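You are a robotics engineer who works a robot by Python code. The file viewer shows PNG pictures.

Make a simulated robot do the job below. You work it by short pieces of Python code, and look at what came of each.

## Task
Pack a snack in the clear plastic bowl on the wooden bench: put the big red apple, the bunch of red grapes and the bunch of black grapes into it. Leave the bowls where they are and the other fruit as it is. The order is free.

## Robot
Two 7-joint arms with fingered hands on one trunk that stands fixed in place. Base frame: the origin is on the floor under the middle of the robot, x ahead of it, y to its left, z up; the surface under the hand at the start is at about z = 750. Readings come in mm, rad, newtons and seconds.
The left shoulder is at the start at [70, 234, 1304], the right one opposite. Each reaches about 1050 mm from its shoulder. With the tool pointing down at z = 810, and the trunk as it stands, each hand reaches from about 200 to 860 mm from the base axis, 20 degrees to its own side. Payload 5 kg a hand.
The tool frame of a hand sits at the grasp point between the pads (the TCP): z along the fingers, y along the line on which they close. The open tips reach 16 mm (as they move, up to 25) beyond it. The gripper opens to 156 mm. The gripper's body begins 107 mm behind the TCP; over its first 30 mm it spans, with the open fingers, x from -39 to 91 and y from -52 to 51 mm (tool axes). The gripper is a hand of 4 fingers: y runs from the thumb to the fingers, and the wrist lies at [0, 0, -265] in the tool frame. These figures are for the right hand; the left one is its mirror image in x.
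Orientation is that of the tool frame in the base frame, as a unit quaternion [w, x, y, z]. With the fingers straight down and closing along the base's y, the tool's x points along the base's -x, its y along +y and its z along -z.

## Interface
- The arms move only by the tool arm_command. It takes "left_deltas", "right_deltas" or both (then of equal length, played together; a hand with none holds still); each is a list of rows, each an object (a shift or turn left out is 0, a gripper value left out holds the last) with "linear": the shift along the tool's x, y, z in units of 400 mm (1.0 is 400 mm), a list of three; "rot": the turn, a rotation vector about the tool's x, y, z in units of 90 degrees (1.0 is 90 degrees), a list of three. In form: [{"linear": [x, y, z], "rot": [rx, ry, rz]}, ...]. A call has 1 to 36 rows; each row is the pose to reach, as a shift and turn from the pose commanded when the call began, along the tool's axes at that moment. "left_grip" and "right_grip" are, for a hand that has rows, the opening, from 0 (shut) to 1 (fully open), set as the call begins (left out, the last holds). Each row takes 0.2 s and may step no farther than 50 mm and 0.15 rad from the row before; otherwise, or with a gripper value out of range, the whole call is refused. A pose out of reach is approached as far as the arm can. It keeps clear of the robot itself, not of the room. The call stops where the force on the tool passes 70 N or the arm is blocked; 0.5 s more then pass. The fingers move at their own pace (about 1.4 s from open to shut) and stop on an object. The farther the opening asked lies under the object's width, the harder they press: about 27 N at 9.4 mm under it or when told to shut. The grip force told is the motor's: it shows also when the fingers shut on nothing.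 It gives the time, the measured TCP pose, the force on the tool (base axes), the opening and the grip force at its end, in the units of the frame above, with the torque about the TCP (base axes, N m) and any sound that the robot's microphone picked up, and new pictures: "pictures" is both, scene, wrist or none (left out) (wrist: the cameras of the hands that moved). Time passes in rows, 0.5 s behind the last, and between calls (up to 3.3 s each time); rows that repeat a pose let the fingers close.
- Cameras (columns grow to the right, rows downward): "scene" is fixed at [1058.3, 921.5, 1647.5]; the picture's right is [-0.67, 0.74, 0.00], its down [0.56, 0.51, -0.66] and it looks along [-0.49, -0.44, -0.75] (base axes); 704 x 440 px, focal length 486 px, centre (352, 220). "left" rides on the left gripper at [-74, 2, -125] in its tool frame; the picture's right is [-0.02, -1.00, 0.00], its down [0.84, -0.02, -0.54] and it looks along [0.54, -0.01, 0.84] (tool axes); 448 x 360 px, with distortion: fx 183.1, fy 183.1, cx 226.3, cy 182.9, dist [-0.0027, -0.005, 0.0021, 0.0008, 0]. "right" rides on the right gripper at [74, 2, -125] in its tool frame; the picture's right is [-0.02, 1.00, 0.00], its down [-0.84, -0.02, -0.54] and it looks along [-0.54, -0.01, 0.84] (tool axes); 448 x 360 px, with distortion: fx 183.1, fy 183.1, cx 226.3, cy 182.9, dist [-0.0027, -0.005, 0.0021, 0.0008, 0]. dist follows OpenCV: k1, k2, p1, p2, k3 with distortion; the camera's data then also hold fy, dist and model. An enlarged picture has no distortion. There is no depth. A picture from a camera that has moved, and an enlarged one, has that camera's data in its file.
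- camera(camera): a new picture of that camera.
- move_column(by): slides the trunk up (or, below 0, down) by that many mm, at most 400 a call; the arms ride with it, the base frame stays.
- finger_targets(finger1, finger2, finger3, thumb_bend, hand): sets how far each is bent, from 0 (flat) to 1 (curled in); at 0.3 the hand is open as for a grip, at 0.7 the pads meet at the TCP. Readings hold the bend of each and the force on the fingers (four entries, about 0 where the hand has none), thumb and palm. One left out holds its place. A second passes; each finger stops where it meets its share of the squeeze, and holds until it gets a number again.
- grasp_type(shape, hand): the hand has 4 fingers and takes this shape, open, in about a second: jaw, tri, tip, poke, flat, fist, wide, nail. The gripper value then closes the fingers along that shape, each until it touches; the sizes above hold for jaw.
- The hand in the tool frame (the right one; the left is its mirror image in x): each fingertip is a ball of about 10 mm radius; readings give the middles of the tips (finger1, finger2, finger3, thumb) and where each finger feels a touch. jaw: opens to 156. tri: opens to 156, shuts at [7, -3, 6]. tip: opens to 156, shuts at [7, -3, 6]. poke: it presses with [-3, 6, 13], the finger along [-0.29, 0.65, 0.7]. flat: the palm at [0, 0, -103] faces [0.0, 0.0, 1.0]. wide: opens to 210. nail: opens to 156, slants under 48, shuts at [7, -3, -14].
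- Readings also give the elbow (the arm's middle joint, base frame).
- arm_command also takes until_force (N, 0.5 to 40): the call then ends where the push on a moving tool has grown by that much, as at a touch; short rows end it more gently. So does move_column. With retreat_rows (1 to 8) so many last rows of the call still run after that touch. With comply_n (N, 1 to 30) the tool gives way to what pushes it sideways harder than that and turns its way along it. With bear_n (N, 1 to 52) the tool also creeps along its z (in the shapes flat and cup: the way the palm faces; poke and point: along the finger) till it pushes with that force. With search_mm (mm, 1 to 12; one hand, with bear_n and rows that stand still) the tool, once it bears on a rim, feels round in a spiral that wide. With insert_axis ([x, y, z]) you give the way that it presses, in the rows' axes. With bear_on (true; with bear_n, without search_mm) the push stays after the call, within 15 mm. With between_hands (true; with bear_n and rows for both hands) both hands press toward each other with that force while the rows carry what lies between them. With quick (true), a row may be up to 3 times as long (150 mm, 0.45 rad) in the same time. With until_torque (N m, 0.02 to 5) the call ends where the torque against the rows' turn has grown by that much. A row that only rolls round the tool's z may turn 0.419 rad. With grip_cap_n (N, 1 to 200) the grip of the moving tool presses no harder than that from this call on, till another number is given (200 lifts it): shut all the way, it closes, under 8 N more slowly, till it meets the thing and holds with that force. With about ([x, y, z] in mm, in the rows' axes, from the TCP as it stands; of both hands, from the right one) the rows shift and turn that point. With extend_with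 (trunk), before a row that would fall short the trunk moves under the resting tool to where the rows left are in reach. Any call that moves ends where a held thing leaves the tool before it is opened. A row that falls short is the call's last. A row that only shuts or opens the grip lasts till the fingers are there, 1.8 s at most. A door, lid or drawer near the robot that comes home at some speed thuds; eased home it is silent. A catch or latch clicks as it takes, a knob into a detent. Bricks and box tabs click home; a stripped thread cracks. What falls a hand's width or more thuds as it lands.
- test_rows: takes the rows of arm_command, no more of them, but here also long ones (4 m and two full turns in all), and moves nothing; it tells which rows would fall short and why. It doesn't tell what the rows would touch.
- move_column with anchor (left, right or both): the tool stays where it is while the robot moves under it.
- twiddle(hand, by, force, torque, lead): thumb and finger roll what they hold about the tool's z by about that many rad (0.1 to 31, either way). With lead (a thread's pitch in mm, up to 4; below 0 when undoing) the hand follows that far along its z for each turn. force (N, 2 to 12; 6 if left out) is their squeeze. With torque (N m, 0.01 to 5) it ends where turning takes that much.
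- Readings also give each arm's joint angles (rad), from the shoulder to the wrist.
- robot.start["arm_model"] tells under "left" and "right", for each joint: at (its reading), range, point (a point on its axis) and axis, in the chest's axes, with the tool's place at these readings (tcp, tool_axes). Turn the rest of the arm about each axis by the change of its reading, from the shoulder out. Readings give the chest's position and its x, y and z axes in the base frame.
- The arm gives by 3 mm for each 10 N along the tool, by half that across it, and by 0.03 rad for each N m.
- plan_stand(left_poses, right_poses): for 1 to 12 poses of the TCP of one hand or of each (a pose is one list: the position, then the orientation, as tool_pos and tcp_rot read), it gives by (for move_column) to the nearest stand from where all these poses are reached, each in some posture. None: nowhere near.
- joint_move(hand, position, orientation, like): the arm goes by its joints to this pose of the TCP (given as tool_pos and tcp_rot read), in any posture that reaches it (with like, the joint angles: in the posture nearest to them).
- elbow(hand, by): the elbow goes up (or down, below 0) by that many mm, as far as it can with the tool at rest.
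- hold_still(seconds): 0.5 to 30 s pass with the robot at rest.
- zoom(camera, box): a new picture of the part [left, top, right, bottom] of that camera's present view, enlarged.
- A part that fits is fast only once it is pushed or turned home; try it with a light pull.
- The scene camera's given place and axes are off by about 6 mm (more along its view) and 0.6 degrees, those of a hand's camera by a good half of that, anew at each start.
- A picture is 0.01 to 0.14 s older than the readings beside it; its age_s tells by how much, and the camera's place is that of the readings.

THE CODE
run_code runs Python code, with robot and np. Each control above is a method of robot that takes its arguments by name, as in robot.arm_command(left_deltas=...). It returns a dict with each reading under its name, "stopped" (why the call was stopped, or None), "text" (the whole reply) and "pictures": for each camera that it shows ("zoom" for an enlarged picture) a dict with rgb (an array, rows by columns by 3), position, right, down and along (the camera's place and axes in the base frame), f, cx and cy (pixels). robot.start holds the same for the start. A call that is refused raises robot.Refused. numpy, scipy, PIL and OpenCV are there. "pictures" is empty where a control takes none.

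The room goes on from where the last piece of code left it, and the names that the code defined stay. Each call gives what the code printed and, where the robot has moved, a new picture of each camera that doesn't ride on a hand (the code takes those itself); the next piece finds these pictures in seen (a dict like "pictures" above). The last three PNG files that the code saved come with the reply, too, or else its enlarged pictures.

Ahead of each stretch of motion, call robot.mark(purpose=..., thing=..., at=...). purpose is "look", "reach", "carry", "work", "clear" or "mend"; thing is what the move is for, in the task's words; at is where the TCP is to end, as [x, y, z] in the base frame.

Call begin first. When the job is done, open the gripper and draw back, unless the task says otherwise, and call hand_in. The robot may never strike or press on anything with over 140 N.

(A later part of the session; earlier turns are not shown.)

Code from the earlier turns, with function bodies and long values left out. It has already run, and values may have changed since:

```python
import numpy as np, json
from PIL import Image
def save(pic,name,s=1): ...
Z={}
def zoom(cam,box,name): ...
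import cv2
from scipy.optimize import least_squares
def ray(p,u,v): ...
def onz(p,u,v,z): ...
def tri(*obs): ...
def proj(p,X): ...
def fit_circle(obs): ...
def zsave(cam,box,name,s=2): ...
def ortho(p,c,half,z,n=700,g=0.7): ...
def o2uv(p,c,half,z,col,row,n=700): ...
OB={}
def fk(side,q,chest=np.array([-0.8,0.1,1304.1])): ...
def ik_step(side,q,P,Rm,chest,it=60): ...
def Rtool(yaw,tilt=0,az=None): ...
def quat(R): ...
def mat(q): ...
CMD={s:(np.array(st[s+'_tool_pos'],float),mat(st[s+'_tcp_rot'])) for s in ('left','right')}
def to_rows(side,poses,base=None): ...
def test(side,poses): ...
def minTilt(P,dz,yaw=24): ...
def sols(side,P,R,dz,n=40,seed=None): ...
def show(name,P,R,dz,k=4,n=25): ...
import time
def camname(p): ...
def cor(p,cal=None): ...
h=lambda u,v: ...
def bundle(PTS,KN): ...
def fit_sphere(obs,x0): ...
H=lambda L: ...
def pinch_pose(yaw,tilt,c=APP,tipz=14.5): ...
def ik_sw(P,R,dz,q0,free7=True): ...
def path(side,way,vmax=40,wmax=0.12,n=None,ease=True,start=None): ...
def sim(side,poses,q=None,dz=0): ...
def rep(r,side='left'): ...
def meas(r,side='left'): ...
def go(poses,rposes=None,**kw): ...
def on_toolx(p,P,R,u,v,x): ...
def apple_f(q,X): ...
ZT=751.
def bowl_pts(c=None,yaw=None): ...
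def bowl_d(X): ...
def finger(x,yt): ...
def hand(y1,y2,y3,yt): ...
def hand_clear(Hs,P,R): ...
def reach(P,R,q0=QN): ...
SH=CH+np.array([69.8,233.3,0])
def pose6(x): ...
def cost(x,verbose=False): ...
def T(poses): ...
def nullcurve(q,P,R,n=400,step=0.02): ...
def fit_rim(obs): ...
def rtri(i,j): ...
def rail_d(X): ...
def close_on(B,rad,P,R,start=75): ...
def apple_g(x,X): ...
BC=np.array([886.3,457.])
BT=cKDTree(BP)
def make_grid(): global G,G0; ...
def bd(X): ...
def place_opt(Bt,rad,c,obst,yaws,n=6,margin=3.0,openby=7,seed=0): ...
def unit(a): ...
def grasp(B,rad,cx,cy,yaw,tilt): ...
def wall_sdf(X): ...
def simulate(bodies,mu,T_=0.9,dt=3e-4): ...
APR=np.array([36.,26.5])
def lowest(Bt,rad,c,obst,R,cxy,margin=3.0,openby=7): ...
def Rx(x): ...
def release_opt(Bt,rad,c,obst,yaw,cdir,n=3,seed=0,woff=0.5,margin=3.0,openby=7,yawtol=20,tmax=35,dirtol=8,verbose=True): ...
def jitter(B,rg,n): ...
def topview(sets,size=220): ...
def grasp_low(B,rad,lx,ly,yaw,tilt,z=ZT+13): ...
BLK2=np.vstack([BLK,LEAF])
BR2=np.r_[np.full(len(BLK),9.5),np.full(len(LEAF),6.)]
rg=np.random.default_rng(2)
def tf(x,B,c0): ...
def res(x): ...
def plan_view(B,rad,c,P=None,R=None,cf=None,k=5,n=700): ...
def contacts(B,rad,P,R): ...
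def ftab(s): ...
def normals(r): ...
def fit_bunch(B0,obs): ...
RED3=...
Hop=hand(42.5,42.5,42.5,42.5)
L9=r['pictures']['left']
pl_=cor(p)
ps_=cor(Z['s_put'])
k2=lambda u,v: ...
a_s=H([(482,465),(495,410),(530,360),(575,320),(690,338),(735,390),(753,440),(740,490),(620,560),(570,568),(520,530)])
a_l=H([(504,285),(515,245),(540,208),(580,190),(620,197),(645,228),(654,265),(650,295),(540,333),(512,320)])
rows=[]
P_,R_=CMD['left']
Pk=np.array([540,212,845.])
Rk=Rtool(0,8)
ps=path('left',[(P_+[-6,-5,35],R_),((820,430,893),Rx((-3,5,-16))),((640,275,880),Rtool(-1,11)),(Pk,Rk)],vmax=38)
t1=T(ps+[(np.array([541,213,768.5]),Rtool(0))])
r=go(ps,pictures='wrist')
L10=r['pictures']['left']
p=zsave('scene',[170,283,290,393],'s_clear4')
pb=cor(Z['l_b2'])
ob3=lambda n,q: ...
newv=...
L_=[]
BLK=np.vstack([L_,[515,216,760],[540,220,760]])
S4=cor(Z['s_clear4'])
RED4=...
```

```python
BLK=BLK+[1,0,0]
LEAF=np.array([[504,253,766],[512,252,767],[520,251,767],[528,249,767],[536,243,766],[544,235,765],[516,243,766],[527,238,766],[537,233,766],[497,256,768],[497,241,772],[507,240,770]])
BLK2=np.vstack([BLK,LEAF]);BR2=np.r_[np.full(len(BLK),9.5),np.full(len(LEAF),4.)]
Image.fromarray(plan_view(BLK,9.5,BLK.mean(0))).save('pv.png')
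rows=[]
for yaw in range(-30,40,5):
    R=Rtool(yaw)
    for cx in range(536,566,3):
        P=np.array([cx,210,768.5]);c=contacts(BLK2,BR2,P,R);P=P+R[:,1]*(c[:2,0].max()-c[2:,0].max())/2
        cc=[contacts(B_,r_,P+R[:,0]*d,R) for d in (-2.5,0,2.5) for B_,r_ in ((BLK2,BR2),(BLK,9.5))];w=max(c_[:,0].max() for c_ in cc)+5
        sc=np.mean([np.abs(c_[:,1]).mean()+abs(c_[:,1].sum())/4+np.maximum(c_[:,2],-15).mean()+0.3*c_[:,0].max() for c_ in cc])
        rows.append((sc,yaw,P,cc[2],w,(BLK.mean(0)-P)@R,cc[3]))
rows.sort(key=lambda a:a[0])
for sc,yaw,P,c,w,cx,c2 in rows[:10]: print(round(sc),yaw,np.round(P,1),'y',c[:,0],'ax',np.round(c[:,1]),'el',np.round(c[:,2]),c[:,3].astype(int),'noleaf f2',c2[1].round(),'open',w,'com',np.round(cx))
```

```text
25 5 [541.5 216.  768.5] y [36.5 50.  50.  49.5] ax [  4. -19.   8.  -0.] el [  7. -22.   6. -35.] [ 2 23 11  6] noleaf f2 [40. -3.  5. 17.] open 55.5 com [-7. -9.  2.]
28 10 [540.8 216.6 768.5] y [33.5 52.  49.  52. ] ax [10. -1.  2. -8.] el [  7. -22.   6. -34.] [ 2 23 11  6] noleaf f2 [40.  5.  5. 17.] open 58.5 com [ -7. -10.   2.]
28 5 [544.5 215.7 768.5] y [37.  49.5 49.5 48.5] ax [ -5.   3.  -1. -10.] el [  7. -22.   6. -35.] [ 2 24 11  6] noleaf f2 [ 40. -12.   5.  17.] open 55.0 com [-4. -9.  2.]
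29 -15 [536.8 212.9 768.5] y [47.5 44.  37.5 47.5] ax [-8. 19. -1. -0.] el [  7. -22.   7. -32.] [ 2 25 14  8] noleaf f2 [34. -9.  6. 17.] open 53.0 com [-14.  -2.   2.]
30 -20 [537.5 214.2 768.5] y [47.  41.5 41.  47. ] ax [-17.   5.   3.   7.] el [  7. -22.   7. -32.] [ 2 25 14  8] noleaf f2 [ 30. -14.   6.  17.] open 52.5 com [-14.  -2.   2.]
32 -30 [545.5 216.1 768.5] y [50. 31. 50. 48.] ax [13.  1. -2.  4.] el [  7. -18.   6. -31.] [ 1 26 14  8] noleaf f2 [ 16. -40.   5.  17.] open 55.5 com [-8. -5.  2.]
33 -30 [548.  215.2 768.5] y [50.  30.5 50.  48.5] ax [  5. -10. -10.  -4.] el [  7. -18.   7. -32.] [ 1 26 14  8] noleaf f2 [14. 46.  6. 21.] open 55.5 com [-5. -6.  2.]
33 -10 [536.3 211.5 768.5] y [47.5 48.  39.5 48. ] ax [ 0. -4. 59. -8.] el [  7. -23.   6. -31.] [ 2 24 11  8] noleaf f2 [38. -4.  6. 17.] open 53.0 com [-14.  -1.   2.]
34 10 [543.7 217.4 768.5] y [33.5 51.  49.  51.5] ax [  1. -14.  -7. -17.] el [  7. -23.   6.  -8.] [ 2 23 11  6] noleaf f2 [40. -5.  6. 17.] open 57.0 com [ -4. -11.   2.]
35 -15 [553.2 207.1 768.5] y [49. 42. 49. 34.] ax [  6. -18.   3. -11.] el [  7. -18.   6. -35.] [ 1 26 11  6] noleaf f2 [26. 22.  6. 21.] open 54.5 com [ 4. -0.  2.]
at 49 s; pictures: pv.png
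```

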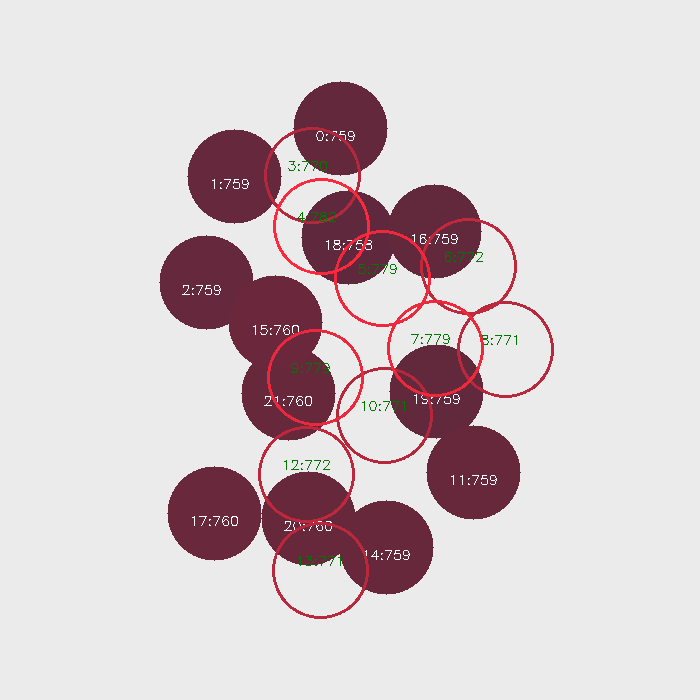

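```python
a_s=H([(441,445),(452,390),(490,325),(545,275),(600,254),(645,262),(700,315),(748,375),(763,420),(745,470),(600,562),(545,570),(495,535)])
a_l=H([(384,370),(400,280),(450,185),(520,115),(600,91),(690,97),(760,150),(805,240),(818,320),(810,395),(520,505),(440,495),(400,455)])
obs=[(S4,a_s),(cor(Z['l_in']),a_l)]
def res(x):
    out=[]
    for p,pts in obs:
        for u,v in pts:
            o,d=ray(p,u,v);t=(x[:3]-o)@d+np.linspace(-25,25,101);out.append(apple_g(x,o+t[:,None]*d).min())
    return out
s=least_squares(res,[899,420,787,170,10]);AX=s.x;print(AX,np.std(s.fun))
aax=np.cos(np.radians(AX[4]))*unit(AX[3])+[0,0,np.sin(np.radians(AX[4]))]
APS=np.array([AX[:3]+5*aax,AX[:3]-13*aax]);APS[:,2]-=(APS[:,2]-APR).min()-ZT-3;print(APS-np.r_[BC,ZT])
ob=np.vstack([np.c_[APS,APR+0.5],np.c_[RED4,np.full(len(RED4),9.)]])
Pk=np.array([543.,214,768.5]);Rk=Rtool(5);cK=np.array([35,44,44,44.]);BtK=(BLK2-Pk)@Rk
t0=time.time();REL=[];labs=[]
for yaw,cd,woff in [(-80,185,0),(-80,185,.3),(-60,210,.2),(-30,180,0),(0,160,0),(0,100,0),(30,200,0),(60,200,.1),(90,190,.1),(120,200,0.1),(160,180,0),(200,207,0)]:
    print(yaw,cd,woff,end='');Pp,Rp=release_opt(BtK,8.5,cK,ob,yaw,cd,n=3,woff=woff,openby=9,dirtol=15,yawtol=15,tmax=40,margin=4,seed=5)
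    REL.append((Pp,Rp));labs.append((yaw,cd,woff))
print(time.time()-t0)
```

```text
[899.06 419.19 785.2  171.21   8.97] 1.4688106339737057
[[  7.88 -37.06  39.  ]
 [ 25.45 -39.78  36.19]]
-80 185 0   [891.2 450.3 841.3 -65.   -9.2 -25.4] tilt 27 com [10. -1. 90.] low 58 clr [ 4.  15.1  2.2  0.1] wd 755
-80 185 0.3   [882.1 454.  848.5 -85.8   8.9 -17.6] tilt 20 com [ 3.  1. 99.] low 69 clr [ 4.  18.1 15.4  0. ] wd 755
-60 210 0.2   [888.9 456.  839.  -55.4  -9.2 -25.3] tilt 27 com [ 7.  6. 87.] low 57 clr [4.  8.8 1.  0. ] wd 755
-30 180 0   [885.7 451.2 838.  -18.7 -18.9 -28.9] tilt 35 com [-0.  1. 83.] low 48 clr [ 5.  22.1  1.   0. ] wd 755
0 160 0   [879.6 463.3 837.1  -5.4  -0.3 -21.2] tilt 21 com [-9. 14. 84.] low 57 clr [4.  5.4 1.  0. ] wd 751
0 100 0   [880.1 463.5 837.1  -5.7  -0.6 -20.9] tilt 21 com [-8. 14. 83.] low 57 clr [4.  5.7 1.  0. ] wd 754
30 200 0   [876.1 454.6 840.8  15.3   2.8 -17.9] tilt 18 com [-15.   3.  87.] low 63 clr [4.  1.3 1.4 0. ] wd 755
60 200 0.1   [876.3 435.5 845.   53.1  13.4 -14.4] tilt 20 com [-17. -20.  91.] low 67 clr [4.  3.7 4.9 0. ] wd 755
90 190 0.1   [892.8 465.  841.5  75.    0.  -23.4] tilt 23 com [ 0.  6. 86.] low 60 clr [ 4.  11.5  1.   0. ] wd 755
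120 200 0.1   [883.7 454.7 839.5 134.1  -4.2 -22.2] tilt 23 com [ -4. -10.  87.] low 56 clr [4.  9.6 1.6 0. ] wd 754
160 180 0   [880.5 460.8 835.  145.1  -8.5 -23.5] tilt 25 com [-6. -4. 83.] low 48 clr [ 4.  18.1  1.   0.2] wd 755
200 207 0   [877.8 454.4 837.2 185.9  -1.7 -19.7] tilt 20 com [-4. -9. 86.] low 52 clr [ 4.  13.1  1.   1.1] wd 755
29.99781084060669
at 49 s; pictures: none, as the robot has not moved
```

```python
nj=8
def run_rel(REL,labs,Bt,nj=8):
    S=np.concatenate([jitter(P+Bt@R.T,rg,nj) for P,R in REL]);mu=np.tile(np.linspace(0.3,0.8,nj),len(REL));N=len(S)
    Ya,Yb,Yc=simulate([dict(S=np.tile(APS,(N,1,1)),r=APR,m=0.1),dict(S=np.tile(RED4+[0,0,0.5],(N,1,1)),r=np.full(len(RED4),8.7),m=0.07),dict(S=S,r=BR2,m=0.08)],mu,T_=0.7,dt=4e-4)
    for i,l in enumerate(labs): print(l,round(S[i*nj,:len(BLK)].mean(0)[2]-ZT-2),'->',np.round(Yc[i*nj:(i+1)*nj,:len(BLK)].mean(1)[:,2]-ZT).astype(int))
    Image.fromarray(np.vstack([np.hstack([topview([(APS,APR,(240,120,60)),(RED4,9,(220,30,60)),(S[i*nj],BR2,(90,110,220))],165) for i in range(len(labs))])]+[np.hstack([topview([(Ya[i*nj+j],APR,(240,120,60)),(Yb[i*nj+j],9,(220,30,60)),(Yc[i*nj+j],BR2,(90,110,220))],165) for i in range(len(labs))]) for j in (1,nj//2,nj-1)])).save('sim.png')
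run_rel(REL,labs,BtK)
```

```text
(-80, 185, 0) 89 -> [77 78 77 76 80 81 83 85]
(-80, 185, 0.3) 92 -> [68 72 76 76 77 78 79 79]
(-60, 210, 0.2) 87 -> [73 76 80 80 81 81 81 81]
(-30, 180, 0) 91 -> [69 75 78 78 79 80 80 79]
(0, 160, 0) 86 -> [67 74 74 72 75 70 77 78]
(0, 100, 0) 87 -> [66 73 74 75 71 75 77 72]
(30, 200, 0) 90 -> [66 75 78 75 75 78 78 79]
(60, 200, 0.1) 96 -> [61 69 71 76 75 74 73 75]
(90, 190, 0.1) 92 -> [77 81 82 80 82 81 83 82]
(120, 200, 0.1) 86 -> [76 75 76 76 76 74 77 75]
(160, 180, 0) 82 -> [60 74 76 75 66 79 77 70]
(200, 207, 0) 83 -> [66 64 67 69 65 68 70 68]
at 49 s; pictures: sim.png
```

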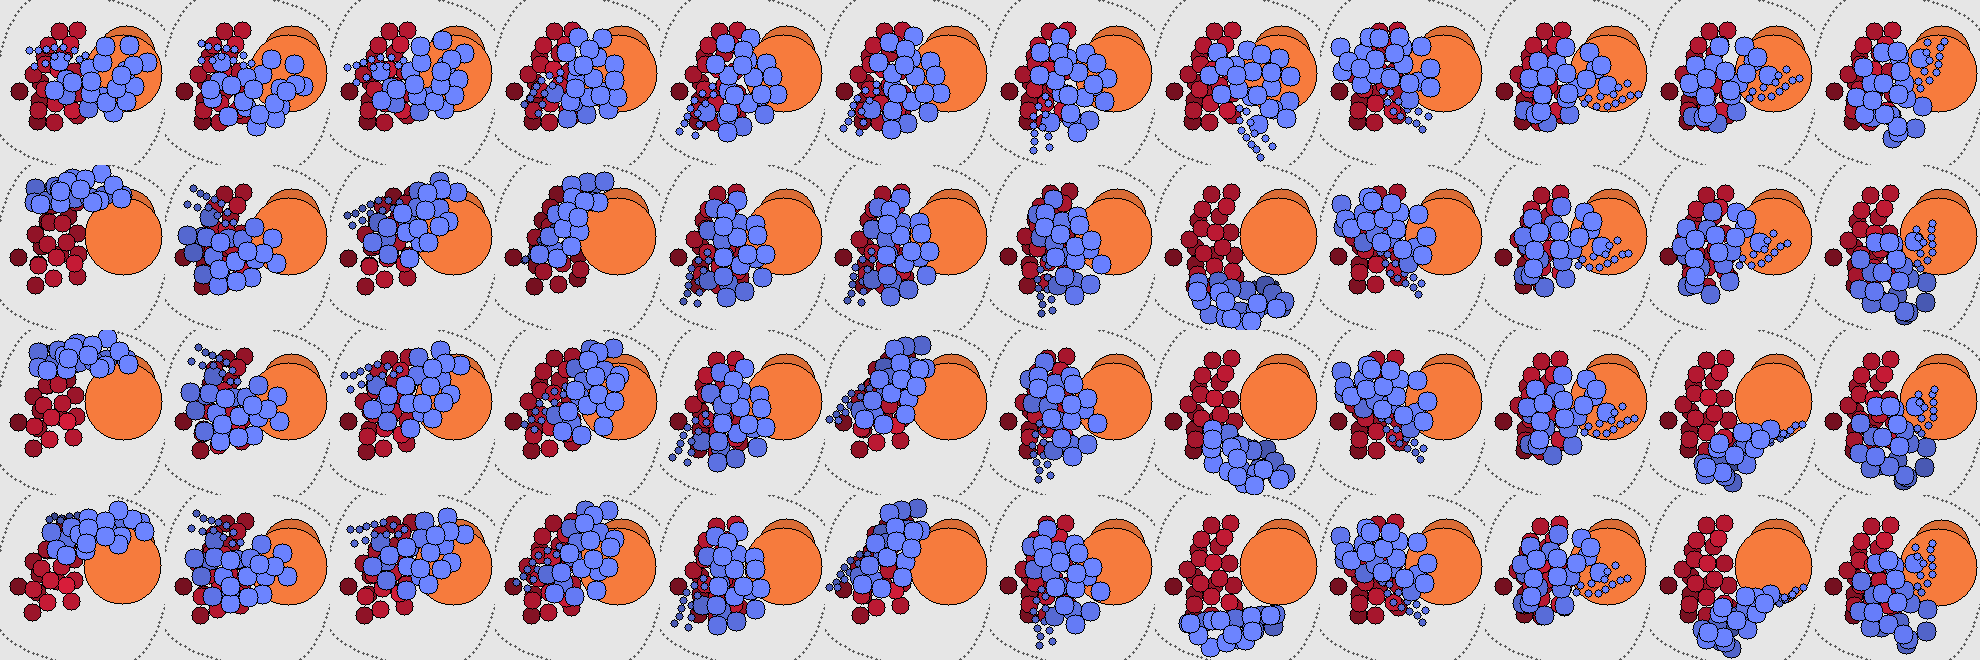

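```python
def lowest2(Bt,rad,c,obst,R,cxy,margin=4.0,openby=9):
    Hh=np.vstack([hand(*c),hand(*(np.maximum(c,c.mean())+openby))]);com=Bt[:len(BLK)].mean(0);Hw=Hh[:,:3]@R.T;Bw=Bt@R.T;last=None
    for z in np.arange(ZT+117,ZT+40,-2.5):
        P=np.r_[cxy,z]-R@com;X=P+Hw;B=P+Bw
        if (bd(X)-Hh[:,3]).min()<margin or (bd(B)-rad).min()<1 or (np.linalg.norm(X[:,None]-obst[None,:,:3],axis=2)-Hh[:,3:4]-obst[:,3]).min()<1 or (np.linalg.norm(B[:,None]-obst[None,:,:3],axis=2)-rad[:,None]-obst[:,3]).min()<0: break
        last=P
    return last
cand=[];t0=time.time();rg=np.random.default_rng(11)
while time.time()-t0<30:
    x=(rg.uniform(-85,215),rg.uniform(-30,35),rg.uniform(-42,0));Rp=Rx(x)
    if -Rp[2,2]<np.cos(np.radians(44)):continue
    cxy=BC+unit(rg.uniform(150,250))[:2]*rg.uniform(14,45)
    if np.linalg.norm(np.r_[cxy,845]-Rp@BtK[:len(BLK)].mean(0)-265*Rp[:,2]-SH)>755:continue
    Pp=lowest2(BtK,BR2,cK,ob,Rp,cxy)
    if Pp is None:continue
    cand.append((x,Pp,Rp,Pp+BtK@Rp.T))
cm=np.array([c_[3][:len(BLK)].mean(0)-np.r_[BC,ZT] for c_ in cand]);print(len(cand),np.percentile(cm[:,2],[0,5,25,50]))
order=np.argsort(cm[:,2]-0.55*np.linalg.norm(cm[:,:2],axis=1));RES={}
```

```text
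3799 [ 87.   99.5 107.  112. ]
at 49 s; pictures: none, as the robot has not moved
```

```python
def batch(ids,mus=(0.35,0.65)):
    S=np.concatenate([[cand[i][3] for i in ids]]*len(mus));mu=np.repeat(mus,len(ids));N=len(S)
    Ya,Yb,Yc=simulate([dict(S=np.tile(APS,(N,1,1)),r=APR,m=0.1),dict(S=np.tile(RED4+[0,0,0.5],(N,1,1)),r=np.full(len(RED4),8.7),m=0.07),dict(S=S,r=BR2,m=0.08)],mu,T_=0.6,dt=4e-4)
    hf=(Yc[:,:len(BLK)].mean(1)[:,2]-ZT).reshape(len(mus),-1)
    for j,i in enumerate(ids): RES[i]=hf[:,j]
t0=time.time();batch(order[:130]);print(time.time()-t0)
for i in sorted(RES,key=lambda i:RES[i].sum())[:25]: print(i,np.round(cand[i][0]),'com',np.round(cm[i]),'->',np.round(RES[i]))
```

```text
44.072415590286255
1303 [179. -12. -25.] com [-32. -11.  97.] -> [55. 55.]
2308 [166. -23. -24.] com [-26. -30. 100.] -> [54. 56.]
2776 [179.  -6. -23.] com [-29.  -0. 100.] -> [53. 57.]
3681 [178. -18. -22.] com [-35. -17. 104.] -> [55. 56.]
1509 [188.  -9. -20.] com [-25. -17.  97.] -> [55. 56.]
2935 [171. -13. -25.] com [-35. -14. 102.] -> [55. 55.]
531 [194. -11. -22.] com [-31. -25. 104.] -> [55. 56.]
1047 [174.  -9. -30.] com [-15.   2.  92.] -> [55. 57.]
2196 [192.  -7. -27.] com [-21. -14.  97.] -> [56. 56.]
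3142 [174.  -7. -29.] com [-21.   2.  94.] -> [55. 57.]
743 [195.  -5. -20.] com [-25. -15. 100.] -> [55. 57.]
1724 [167. -13. -24.] com [-33.  -9. 102.] -> [55. 58.]
2662 [174. -14. -29.] com [-17. -35. 105.] -> [56. 57.]
163 [164. -20. -23.] com [-25. -12.  97.] -> [55. 58.]
284 [198.  -3. -19.] com [-27.  -9.  97.] -> [54. 58.]
319 [163. -18. -22.] com [-31. -19. 102.] -> [55. 57.]
3339 [177. -23. -28.] com [-23. -15.  97.] -> [55. 58.]
3091 [163. -24. -24.] com [-29. -19.  99.] -> [55. 59.]
23 [155. -24. -23.] com [-36. -14. 102.] -> [55. 59.]
1114 [164. -21. -36.] com [-33.   0. 102.] -> [55. 59.]
2530 [169.  -8. -23.] com [-20.   3.  94.] -> [55. 59.]
1674 [174. -20. -30.] com [-23. -19.  97.] -> [55. 60.]
3791 [187. -13. -24.] com [-21. -14.  95.] -> [58. 57.]
2822 [201.  -4. -23.] com [-22. -24.  97.] -> [57. 58.]
2455 [176. -20. -33.] com [-32. -17.  97.] -> [57. 58.]
at 49 s; pictures: none, as the robot has not moved
```

```python
Pk=np.array([542.5,214.5,768.5]);Rk=Rtool(5);w=56;Hs=hand(w,w,w,w)
ps=path('left',[((541.5,214,808),Rtool(4,2)),(Pk+[0,0,12],Rk)],vmax=15,ease=False)+[(Pk+[0,0,z],Rk) for z in (6,2,0)]
for P,R in ps:
    X=P+Hs[:,:3]@R.T;print(np.round(P),round((np.linalg.norm(X[:,None]-BLK2[None],axis=2)-BR2-Hs[:,3:4]+0.5).min(),1),end='; ')
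t1=T(ps);print(t1);assert 'every' in t1
robot.mark(purpose='reach',thing='bunch of black grapes',at=Pk.tolist())
r=go(ps,left_grip=(2*w-20)/156,pictures='wrist');print(r.get('left_touch'))
L11=r['pictures']['left'];L11['cam']='left';save(L11,'left.png',2)
Pm,Rm=meas(r);print(contacts(BLK2,BR2,Pm,Rm).T.round())
im=np.array(Image.open('left.png'));pc=cor(L11)
for X in BLK: uv=proj(pc,X)*2+0.5;cv2.circle(im,(int(uv[0]),int(uv[1])),2,(0,255,0),-1)
Image.fromarray(im).save('left.png')
```

```text
[541. 213. 832.] 40.8; [541. 214. 819.] 28.8; [542. 214. 806.] 17.4; [542. 214. 793.] 8.2; [542. 214. 781.] 3.9; [542. 214. 774.] 2.8; [542. 214. 770.] 3.0; [542. 214. 768.] 3.5; every row is in reach
stopped: None
  tool_pos [544.3, 213.9, 769.4]
  tcp_rot [0.004, -0.045, 0.999, -0.002]
  contact_force [0.6, 0.4, 0.0]
  wrist_torque [0.05, 0.0, 0.01]
  width 91.5
  grip_force 0.1
  bend [0.47, 0.46, 0.47, 0.47]
  finger forces [0.0, 0.1, 0.0, 0.0, 0.0, 0.0]
  fingertips [[-22.4, 55.7, 6.4], [21.9, 56.4, 5.4], [21.7, -55.7, 6.1], [-23.2, -55.0, 6.3]]
  joint angles [0.829, 0.979, -0.871, 1.843, -1.937, 1.71, -0.787]
  elbow [244.3, 509.8, 985.1]
  chest [-0.8, 0.5, 1115.2] ["left joints allow a turn about the tool's z of: [2.269, -3.84]", 'trunk travel left (down, up): [-500.0, 440.0]']
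None
[[ 39.  52.  48.  48.]
 [ -4.   5.  -0.  -9.]
 [ 10. -20.   9. -31.]
 [  2.  24.  11.   6.]]
at 51 s; pictures: scene, left.png
```

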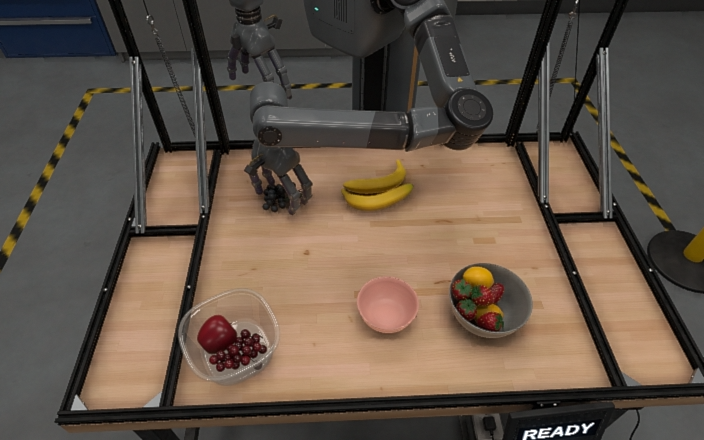

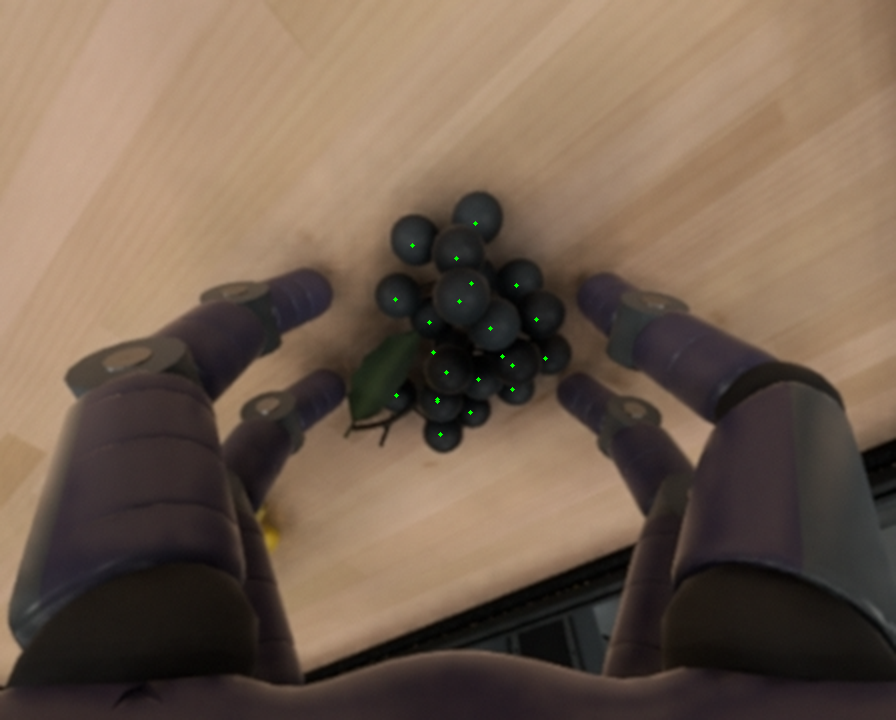

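```python
Pk=Pk+[0,0,-0.8]
robot.mark(purpose='reach',thing='bunch of black grapes',at=Pk.tolist())
r=go([(Pk,Rk)]*5,left_grip=0.0,grip_cap_n=16,pictures='wrist');print(r.get('left_touch'));normals(r)
p=zsave('left',[160,75,300,235],'l_b3');p['cam']='left'
zsave('scene',[235,165,335,228],'s_b3')
```

```text
stopped: None
  tool_pos [544.1, 214.0, 767.4]
  tcp_rot [0.004, -0.045, 0.999, -0.002]
  contact_force [0.4, -0.6, -0.2]
  wrist_torque [0.0, 0.01, 0.01]
  width 61.3
  grip_force 16.4
  bend [0.56, 0.53, 0.52, 0.55]
  finger forces [13.8, 10.5, 13.0, 0.0, 12.2, 0.0]
  fingertips [[-22.3, 37.5, 6.1], [22.4, 41.6, 7.3], [22.2, -45.0, 6.6], [-21.8, -36.9, 6.4]]
  joint angles [0.827, 0.979, -0.871, 1.841, -1.939, 1.707, -0.789]
  elbow [244.3, 509.8, 985.1]
  chest [-0.7, 0.5, 1115.2] ["left joints allow a turn about the tool's z of: [2.269, -3.84]", 'trunk travel left (down, up): [-500.0, 440.0]']
[[-22.9, 31.2, 5.1], [23.4, 40.6, -2.3], [22.3, -39.3, 7.5], [-21.9, -31.3, -0.5]]
  touch dir [ 1.2 -6.2  1. ] down angle -9
  touch dir [-1.  -1.1  9.6] down angle -81
  touch dir [-0.6  5.7 -0.9] down angle 9
  touch dir [-0.5  5.6  6.9] down angle -51
at 53 s; pictures: scene, l_b3.png, s_b3.png
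```

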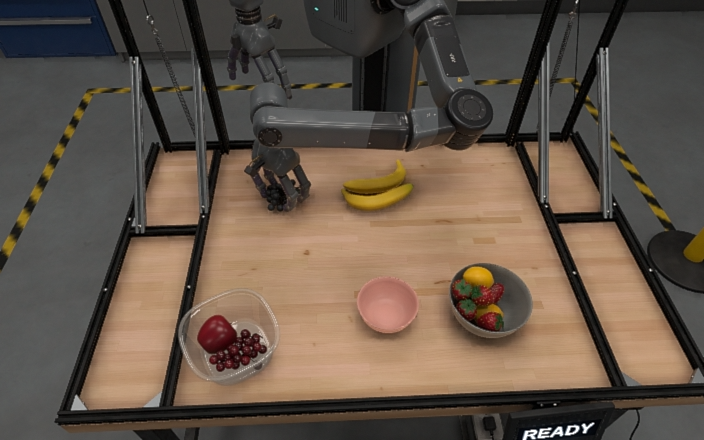

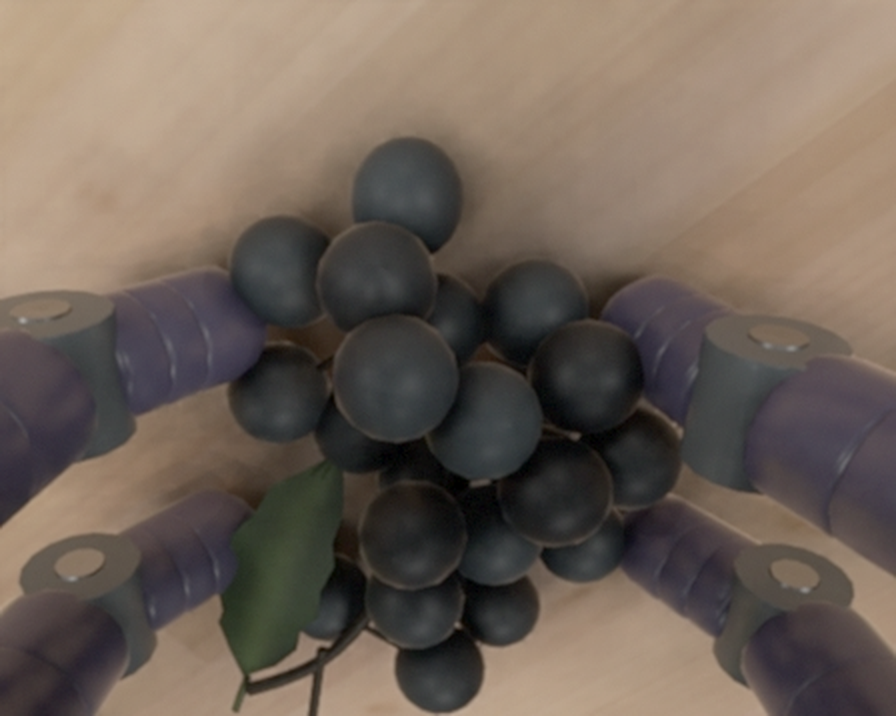

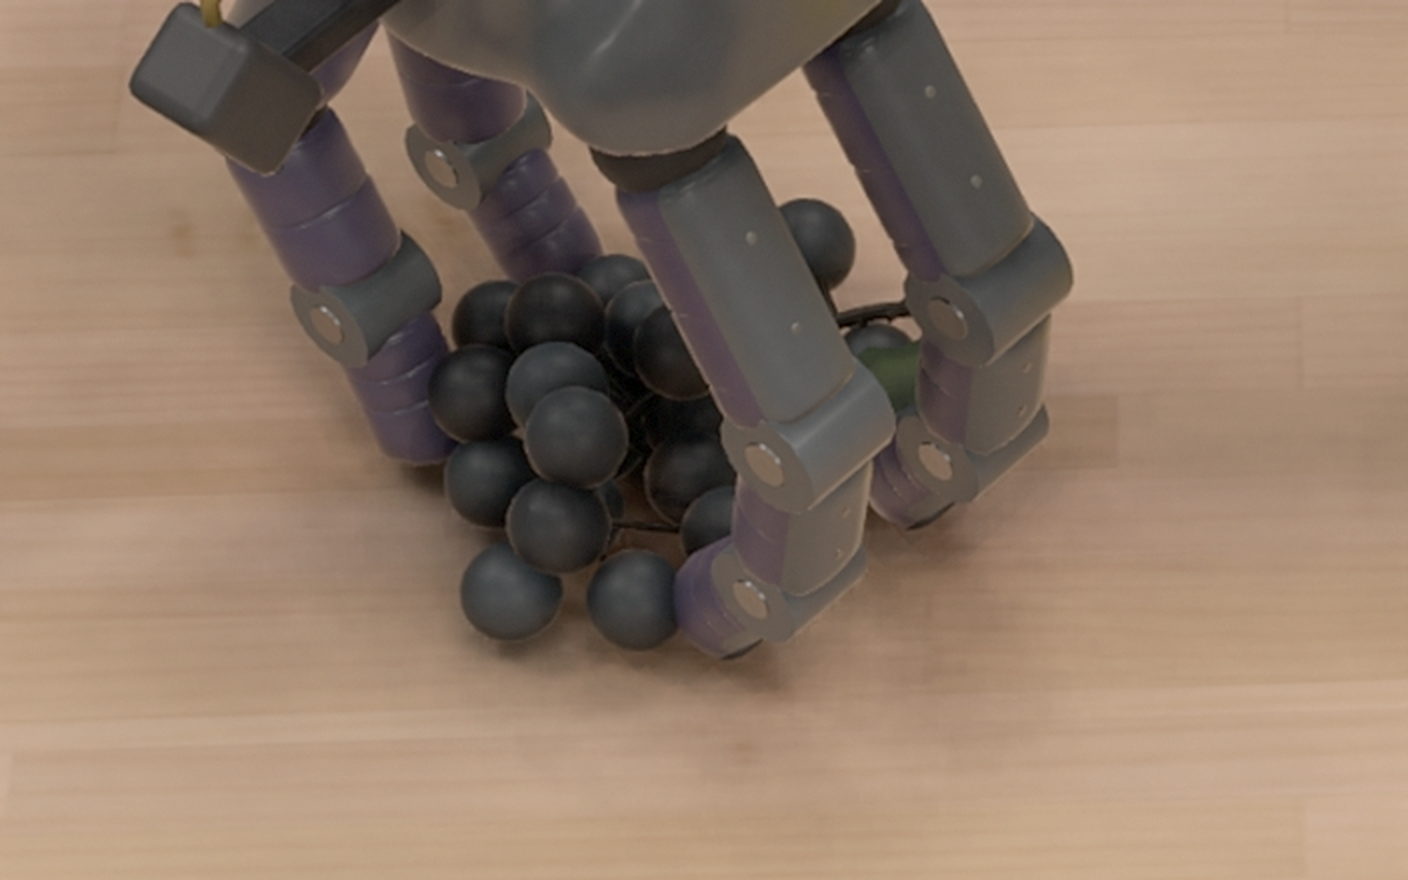

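```python
B_=fit_bunch(BLK2,[(cor(Z['l_b3']),{0:(407,195),1:(283,270),2:(278,392),3:(377,278),4:(395,378),5:(485,421),6:(586,376),16:(535,311),7:(556,491),8:(632,458),9:(413,534),10:(488,535),12:(414,600),13:(439,670),14:(499,606),11:(583,540)}),
  (cor(Z['s_b3']),{0:(510,591),1:(638,599),3:(559,521),4:(576,438),5:(556,390),6:(478,393),16:(494,480),7:(555,321),13:(806,246)})])
Pm,Rm=meas(r);BtK=(B_-Pm)@Rm;cK=np.array([37.5,41.6,45,37]);print(BtK[:len(BLK)].mean(0))
cand=[];t0=time.time();rg=np.random.default_rng(12)
while time.time()-t0<15:
    x=(rg.uniform(150,212),rg.uniform(-25,10),rg.uniform(-42,-14));Rp=Rx(x)
    if -Rp[2,2]<np.cos(np.radians(42)):continue
    cxy=BC+unit(rg.uniform(160,235))[:2]*rg.uniform(12,36)
    if np.linalg.norm(np.r_[cxy,840]-Rp@BtK[:len(BLK)].mean(0)-265*Rp[:,2]-SH)>755:continue
    Pp=lowest2(BtK,BR2,cK,ob,Rp,cxy,openby=10)
    if Pp is None:continue
    cand.append((x,Pp,Rp,Pp+BtK@Rp.T))
cm=np.array([c_[3][:len(BLK)].mean(0)-np.r_[BC,ZT] for c_ in cand]);print(len(cand),np.percentile(cm[:,2],[0,5,25,50]))
order=np.argsort(cm[:,2]-0.3*np.linalg.norm(cm[:,:2],axis=1));RES={}
batch(order[:45],(0.3,0.5,0.8))
for i in sorted(RES,key=lambda i:RES[i].mean()+0.7*cm[i,2])[:14]: print(i,np.round(cand[i][0]),np.round(cand[i][1]),'com',np.round(cm[i]),'low',round((cand[i][3][:,2]-BR2).min()-ZT),'->',np.round(RES[i]))
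```

```text
[-7.72 -1.09  0.36] [ 0.6  -0.24 12.3 ] 2.2735258678542443
[ 0.12 -4.87  0.42]
3092 [ 89.5  99.5 104.5 109.5]
1286 [156. -18. -24.] [868. 455. 841.] com [-16.   2.  90.] low 53 -> [53. 57. 58.]
2192 [162. -12. -27.] [868. 455. 846.] com [-17.   2.  94.] low 58 -> [52. 57. 58.]
2643 [156. -21. -30.] [868. 453. 846.] com [-16.   1.  94.] low 54 -> [55. 57. 58.]
1778 [176. -19. -28.] [862. 445. 850.] com [-23.  -7.  97.] low 63 -> [48. 57. 58.]
2873 [172.  -7. -19.] [865. 455. 846.] com [-21.   2.  94.] low 63 -> [48. 61. 65.]
1623 [166. -18. -34.] [867. 455. 847.] com [-18.   2.  94.] low 54 -> [48. 61. 65.]
2401 [184. -14. -23.] [866. 437. 850.] com [-20. -15.  97.] low 67 -> [54. 58. 59.]
2942 [162.  -5. -21.] [871. 457. 843.] com [-14.   5.  92.] low 59 -> [54. 64. 64.]
2822 [172.  -4. -20.] [869. 457. 841.] com [-17.   5.  90.] low 58 -> [56. 66. 66.]
1718 [173. -23. -26.] [858. 440. 847.] com [-27. -12.  94.] low 61 -> [54. 58. 66.]
542 [173.  -8. -21.] [860. 456. 849.] com [-26.   4.  97.] low 65 -> [48. 62. 64.]
350 [174. -24. -26.] [862. 441. 850.] com [-23. -12.  97.] low 64 -> [57. 59. 59.]
1138 [188. -14. -23.] [873. 436. 847.] com [-14. -16.  94.] low 65 -> [55. 56. 70.]
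781 [167. -10. -22.] [872. 455. 841.] com [-13.   3.  90.] low 56 -> [63. 62. 67.]
at 53 s; pictures: none, as the robot has not moved
```

```python
REL=[];labs=[]
for x,cxy in [((156,-18,-24),(-16,2)),((158,-19,-25),(-19,-2)),((162,-20,-25),(-20,-5)),((152,-20,-24),(-19,-3)),((166,-17,-24),(-21,-2))]:
    R=Rx(x);P=lowest2(BtK,BR2,cK,ob,R,BC+cxy,openby=10)
    if P is None: print('none',x);continue
    print(x,np.round(P),round(hand_clear(hand(*cK),P,R),1),round(hand_clear(hand(51,51,51,51),P,R),1),round((bowl_d(P+BtK@R.T)-BR2).min(),1),round(np.linalg.norm(P-265*R[:,2]-SH)))
    REL.append((P,R));labs.append((x,cxy))
run_rel(REL,labs,BtK,nj=14)
```

```text
(156, -18, -24) [868. 455. 841.] 6.7 3.5 12.5 756
(158, -19, -25) [865. 451. 851.] 13.5 4.2 13.3 750
(162, -20, -25) [864. 448. 854.] 13.7 5.5 13.9 750
(152, -20, -24) [865. 450. 854.] 13.6 4.4 13.9 755
(166, -17, -24) [864. 451. 852.] 14.0 4.8 11.5 748
((156, -18, -24), (-16, 2)) 89 -> [55 55 59 56 70 58 57 75 57 75 57 57 57 58]
((158, -19, -25), (-19, -2)) 100 -> [55 55 55 58 58 58 60 58 58 58 59 58 59 59]
((162, -20, -25), (-20, -5)) 101 -> [55 55 55 57 57 57 57 59 58 56 58 57 59 57]
((152, -20, -24), (-19, -3)) 101 -> [56 57 58 59 59 58 59 58 57 58 58 58 58 58]
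((166, -17, -24), (-21, -2)) 100 -> [48 56 54 56 56 57 57 58 64 57 56 57 58 65]
at 53 s; pictures: sim.png
```

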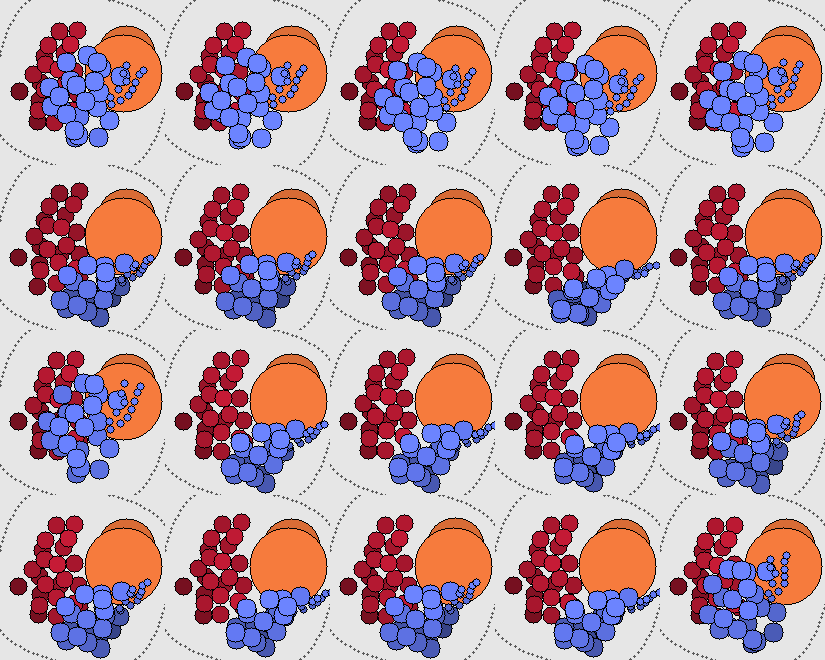

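```python
Pq=np.array([865.5,451.5,848.]);Rq=Rx((159,-19,-25));Hcl=hand(*cK);Hop=hand(51,51,51,51)
P_,R_=CMD['left']
ps=[(P_+[0,0,z],R_) for z in (4,12,24)]
ps+=path('left',[(P_+[8,6,58],Rtool(12)),((660,305,880),Rx((65,-4,-10))),((790,405,900),Rx((135,-15,-21))),((853,445,885),Rq),(Pq,Rq)],vmax=26,wmax=0.135,start=ps[-1])
for P,R in ps:
    B=P+BtK@R.T;X=P+Hcl[:,:3]@R.T;cam=P+R@np.array([-80,0,-125])
    print(np.round(P),'bowl',round((BT.query(B)[0]-BR2).min()),round((BT.query(X)[0]-Hcl[:,3]).min()),'cam',round(BT.query(cam)[0]),'fruit',round((np.linalg.norm(B[:,None]-ob[None,:,:3],axis=2)-BR2[:,None]-ob[:,3]).min()))
print(len(ps),'open clear',hand_clear(Hop,Pq,Rq))
t1=T(ps);print(t1);assert 'every' in t1 and len(ps)<=36
robot.mark(purpose='carry',thing='bunch of black grapes',at=Pq.tolist())
r=go(ps,pictures='wrist');normals(r)
L12=r['pictures']['left'];L12['cam']='left';save(L12,'left.png',2)
p=zsave('scene',[150,270,310,400],'s_put')
```

```text
[542. 214. 772.] bowl 284 261 cam 267 fruit 322
[542. 214. 780.] bowl 282 261 cam 269 fruit 321
[542. 214. 792.] bowl 280 262 cam 272 fruit 321
[544. 216. 800.] bowl 277 262 cam 272 fruit 319
[548. 218. 818.] bowl 270 262 cam 272 fruit 314
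[554. 223. 831.] bowl 259 257 cam 267 fruit 306
[563. 230. 841.] bowl 246 251 cam 260 fruit 294
[575. 239. 849.] bowl 231 243 cam 251 fruit 281
[588. 250. 857.] bowl 214 233 cam 243 fruit 266
[603. 261. 863.] bowl 197 218 cam 235 fruit 251
[618. 272. 868.] bowl 180 196 cam 228 fruit 236
[633. 284. 873.] bowl 164 175 cam 222 fruit 222
[647. 295. 877.] bowl 149 155 cam 218 fruit 209
[660. 305. 880.] bowl 137 138 cam 214 fruit 198
[672. 314. 883.] bowl 126 122 cam 211 fruit 186
[683. 323. 885.] bowl 115 108 cam 208 fruit 175
[694. 332. 888.] bowl 104 96 cam 206 fruit 164
[705. 340. 890.] bowl 93 84 cam 204 fruit 155
[715. 349. 893.] bowl 83 75 cam 202 fruit 146
[726. 357. 895.] bowl 74 66 cam 199 fruit 138
[737. 366. 896.] bowl 66 59 cam 197 fruit 130
[748. 374. 898.] bowl 58 53 cam 194 fruit 119
[759. 383. 899.] bowl 51 48 cam 190 fruit 108
[772. 392. 900.] bowl 45 45 cam 186 fruit 98
[785. 401. 900.] bowl 41 44 cam 181 fruit 90
[799. 411. 900.] bowl 36 42 cam 175 fruit 81
[817. 423. 897.] bowl 27 39 cam 165 fruit 72
[835. 434. 893.] bowl 21 36 cam 153 fruit 59
[850. 443. 887.] bowl 19 32 cam 142 fruit 48
[859. 448. 876.] bowl 16 26 cam 128 fruit 34
[864. 451. 857.] bowl 14 17 cam 111 fruit 15
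[866. 452. 848.] bowl 13 12 cam 103 fruit 6
32 open clear 3.275484399228846
every row is in reach
stopped: None
  tool_pos [865.1, 453.6, 848.1]
  tcp_rot [0.122, 0.946, -0.177, 0.241]
  contact_force [0.7, 1.0, -0.7]
  wrist_torque [-0.03, -0.03, 0.0]
  width 61.2
  grip_force 16.1
  bend [0.56, 0.53, 0.52, 0.55]
  finger forces [15.5, 10.8, 12.9, 0.0, 12.6, 0.1]
  fingertips [[-22.3, 37.5, 6.1], [22.5, 41.9, 5.1], [22.2, -45.0, 6.6], [-22.6, -35.9, 4.3]]
  joint angles [1.157, 0.658, -0.48, 0.562, -1.983, 1.367, 0.846]
  elbow [344.5, 435.7, 1024.5]
  chest [-0.7, 0.6, 1115.6] ["left joints allow a turn about the tool's z of: [3.84, -2.094]", 'trunk travel left (down, up): [-500.0, 440.0]']
  touch dir [ 1.   5.2 -1.2] down angle 13
  touch dir [-0.9  3.7  6.7] down angle -61
  touch dir [-3.3 -4.7  0.8] down angle -8
  touch dir [-2.9 -2.1  6.9] down angle -62
at 59 s; pictures: scene, left.png, s_put.png
```

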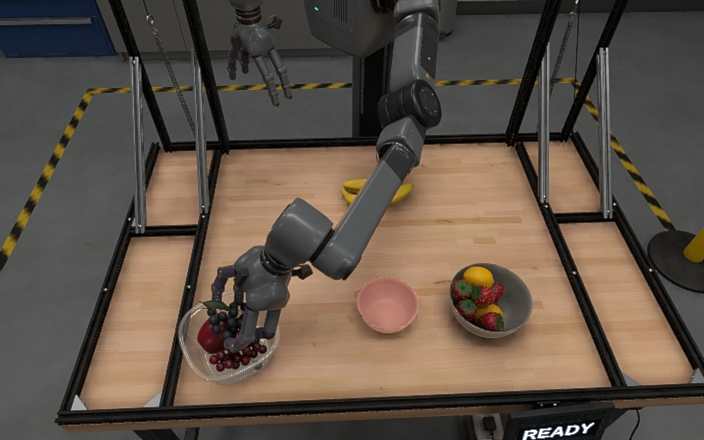

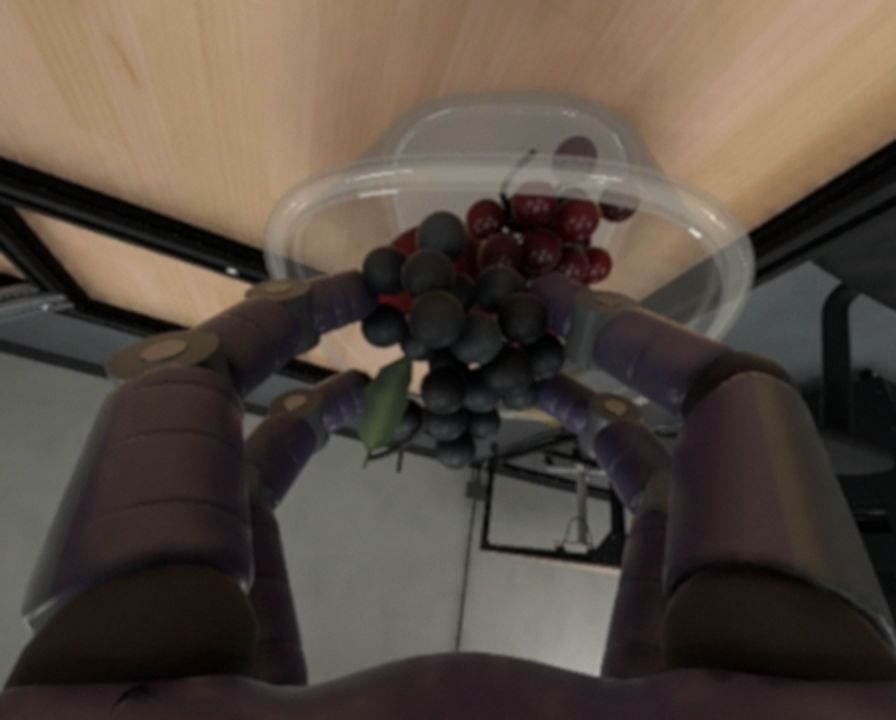

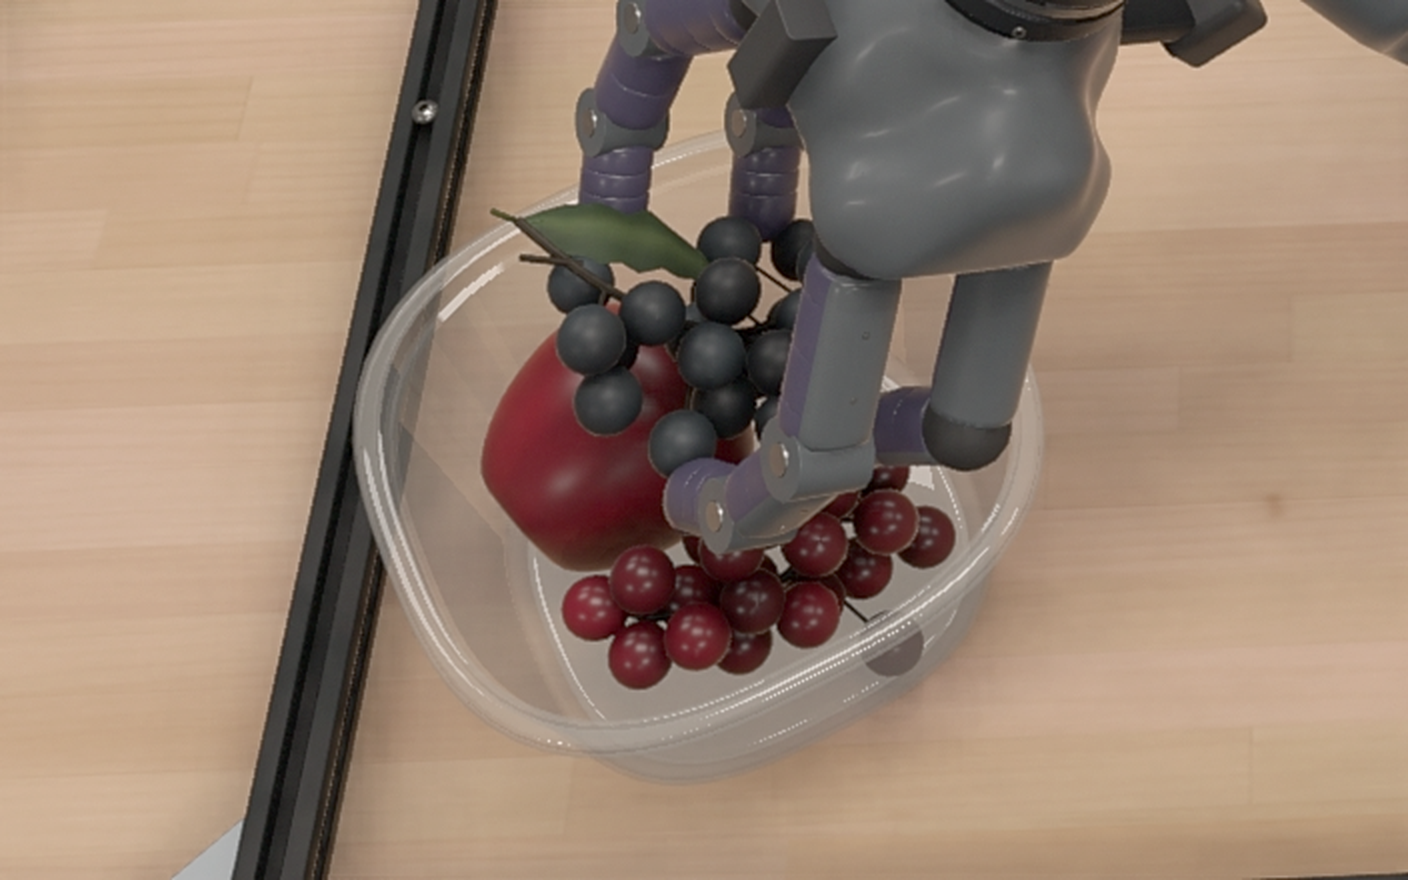

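```python
Hop=hand(54,54,54,54);Pm,Rm=meas(r);print(hand_clear(Hop,Pm,Rm),hand_clear(Hop,Pm+[1,-2,0],Rm))
Pq2=Pq+[1,-2,0]
robot.mark(purpose='clear',thing='bunch of black grapes',at=Pq2.tolist())
r=go([(Pq2,Rq)]*2,left_grip=88/156,pictures='wrist');print(r.get('left_touch'))
L13=r['pictures']['left'];L13['cam']='left';save(L13,'left.png',2)
p=zsave('scene',[150,270,310,400],'s_put')
```

```text
2.3024815710259485 1.439701887998039
stopped: None
  tool_pos [869.0, 449.2, 850.0]
  tcp_rot [0.122, 0.946, -0.178, 0.242]
  contact_force [0.2, -0.5, 0.4]
  wrist_torque [0.03, -0.01, -0.03]
  width 82.3
  grip_force 0.1
  bend [0.5, 0.48, 0.47, 0.49]
  finger forces [0.0, 0.0, 0.0, 0.0, 0.0, 0.1]
  fingertips [[-22.1, 48.4, 6.2], [21.9, 51.7, 5.8], [22.4, -54.2, 5.8], [-22.0, -50.4, 6.1]]
  joint angles [1.166, 0.651, -0.483, 0.552, -1.986, 1.363, 0.846]
  elbow [347.1, 437.2, 1029.2]
  chest [-0.7, 0.6, 1115.6] ["left joints allow a turn about the tool's z of: [3.84, -2.094]", 'trunk travel left (down, up): [-500.0, 440.0]']
None
at 61 s; pictures: scene, left.png, s_put.png
```

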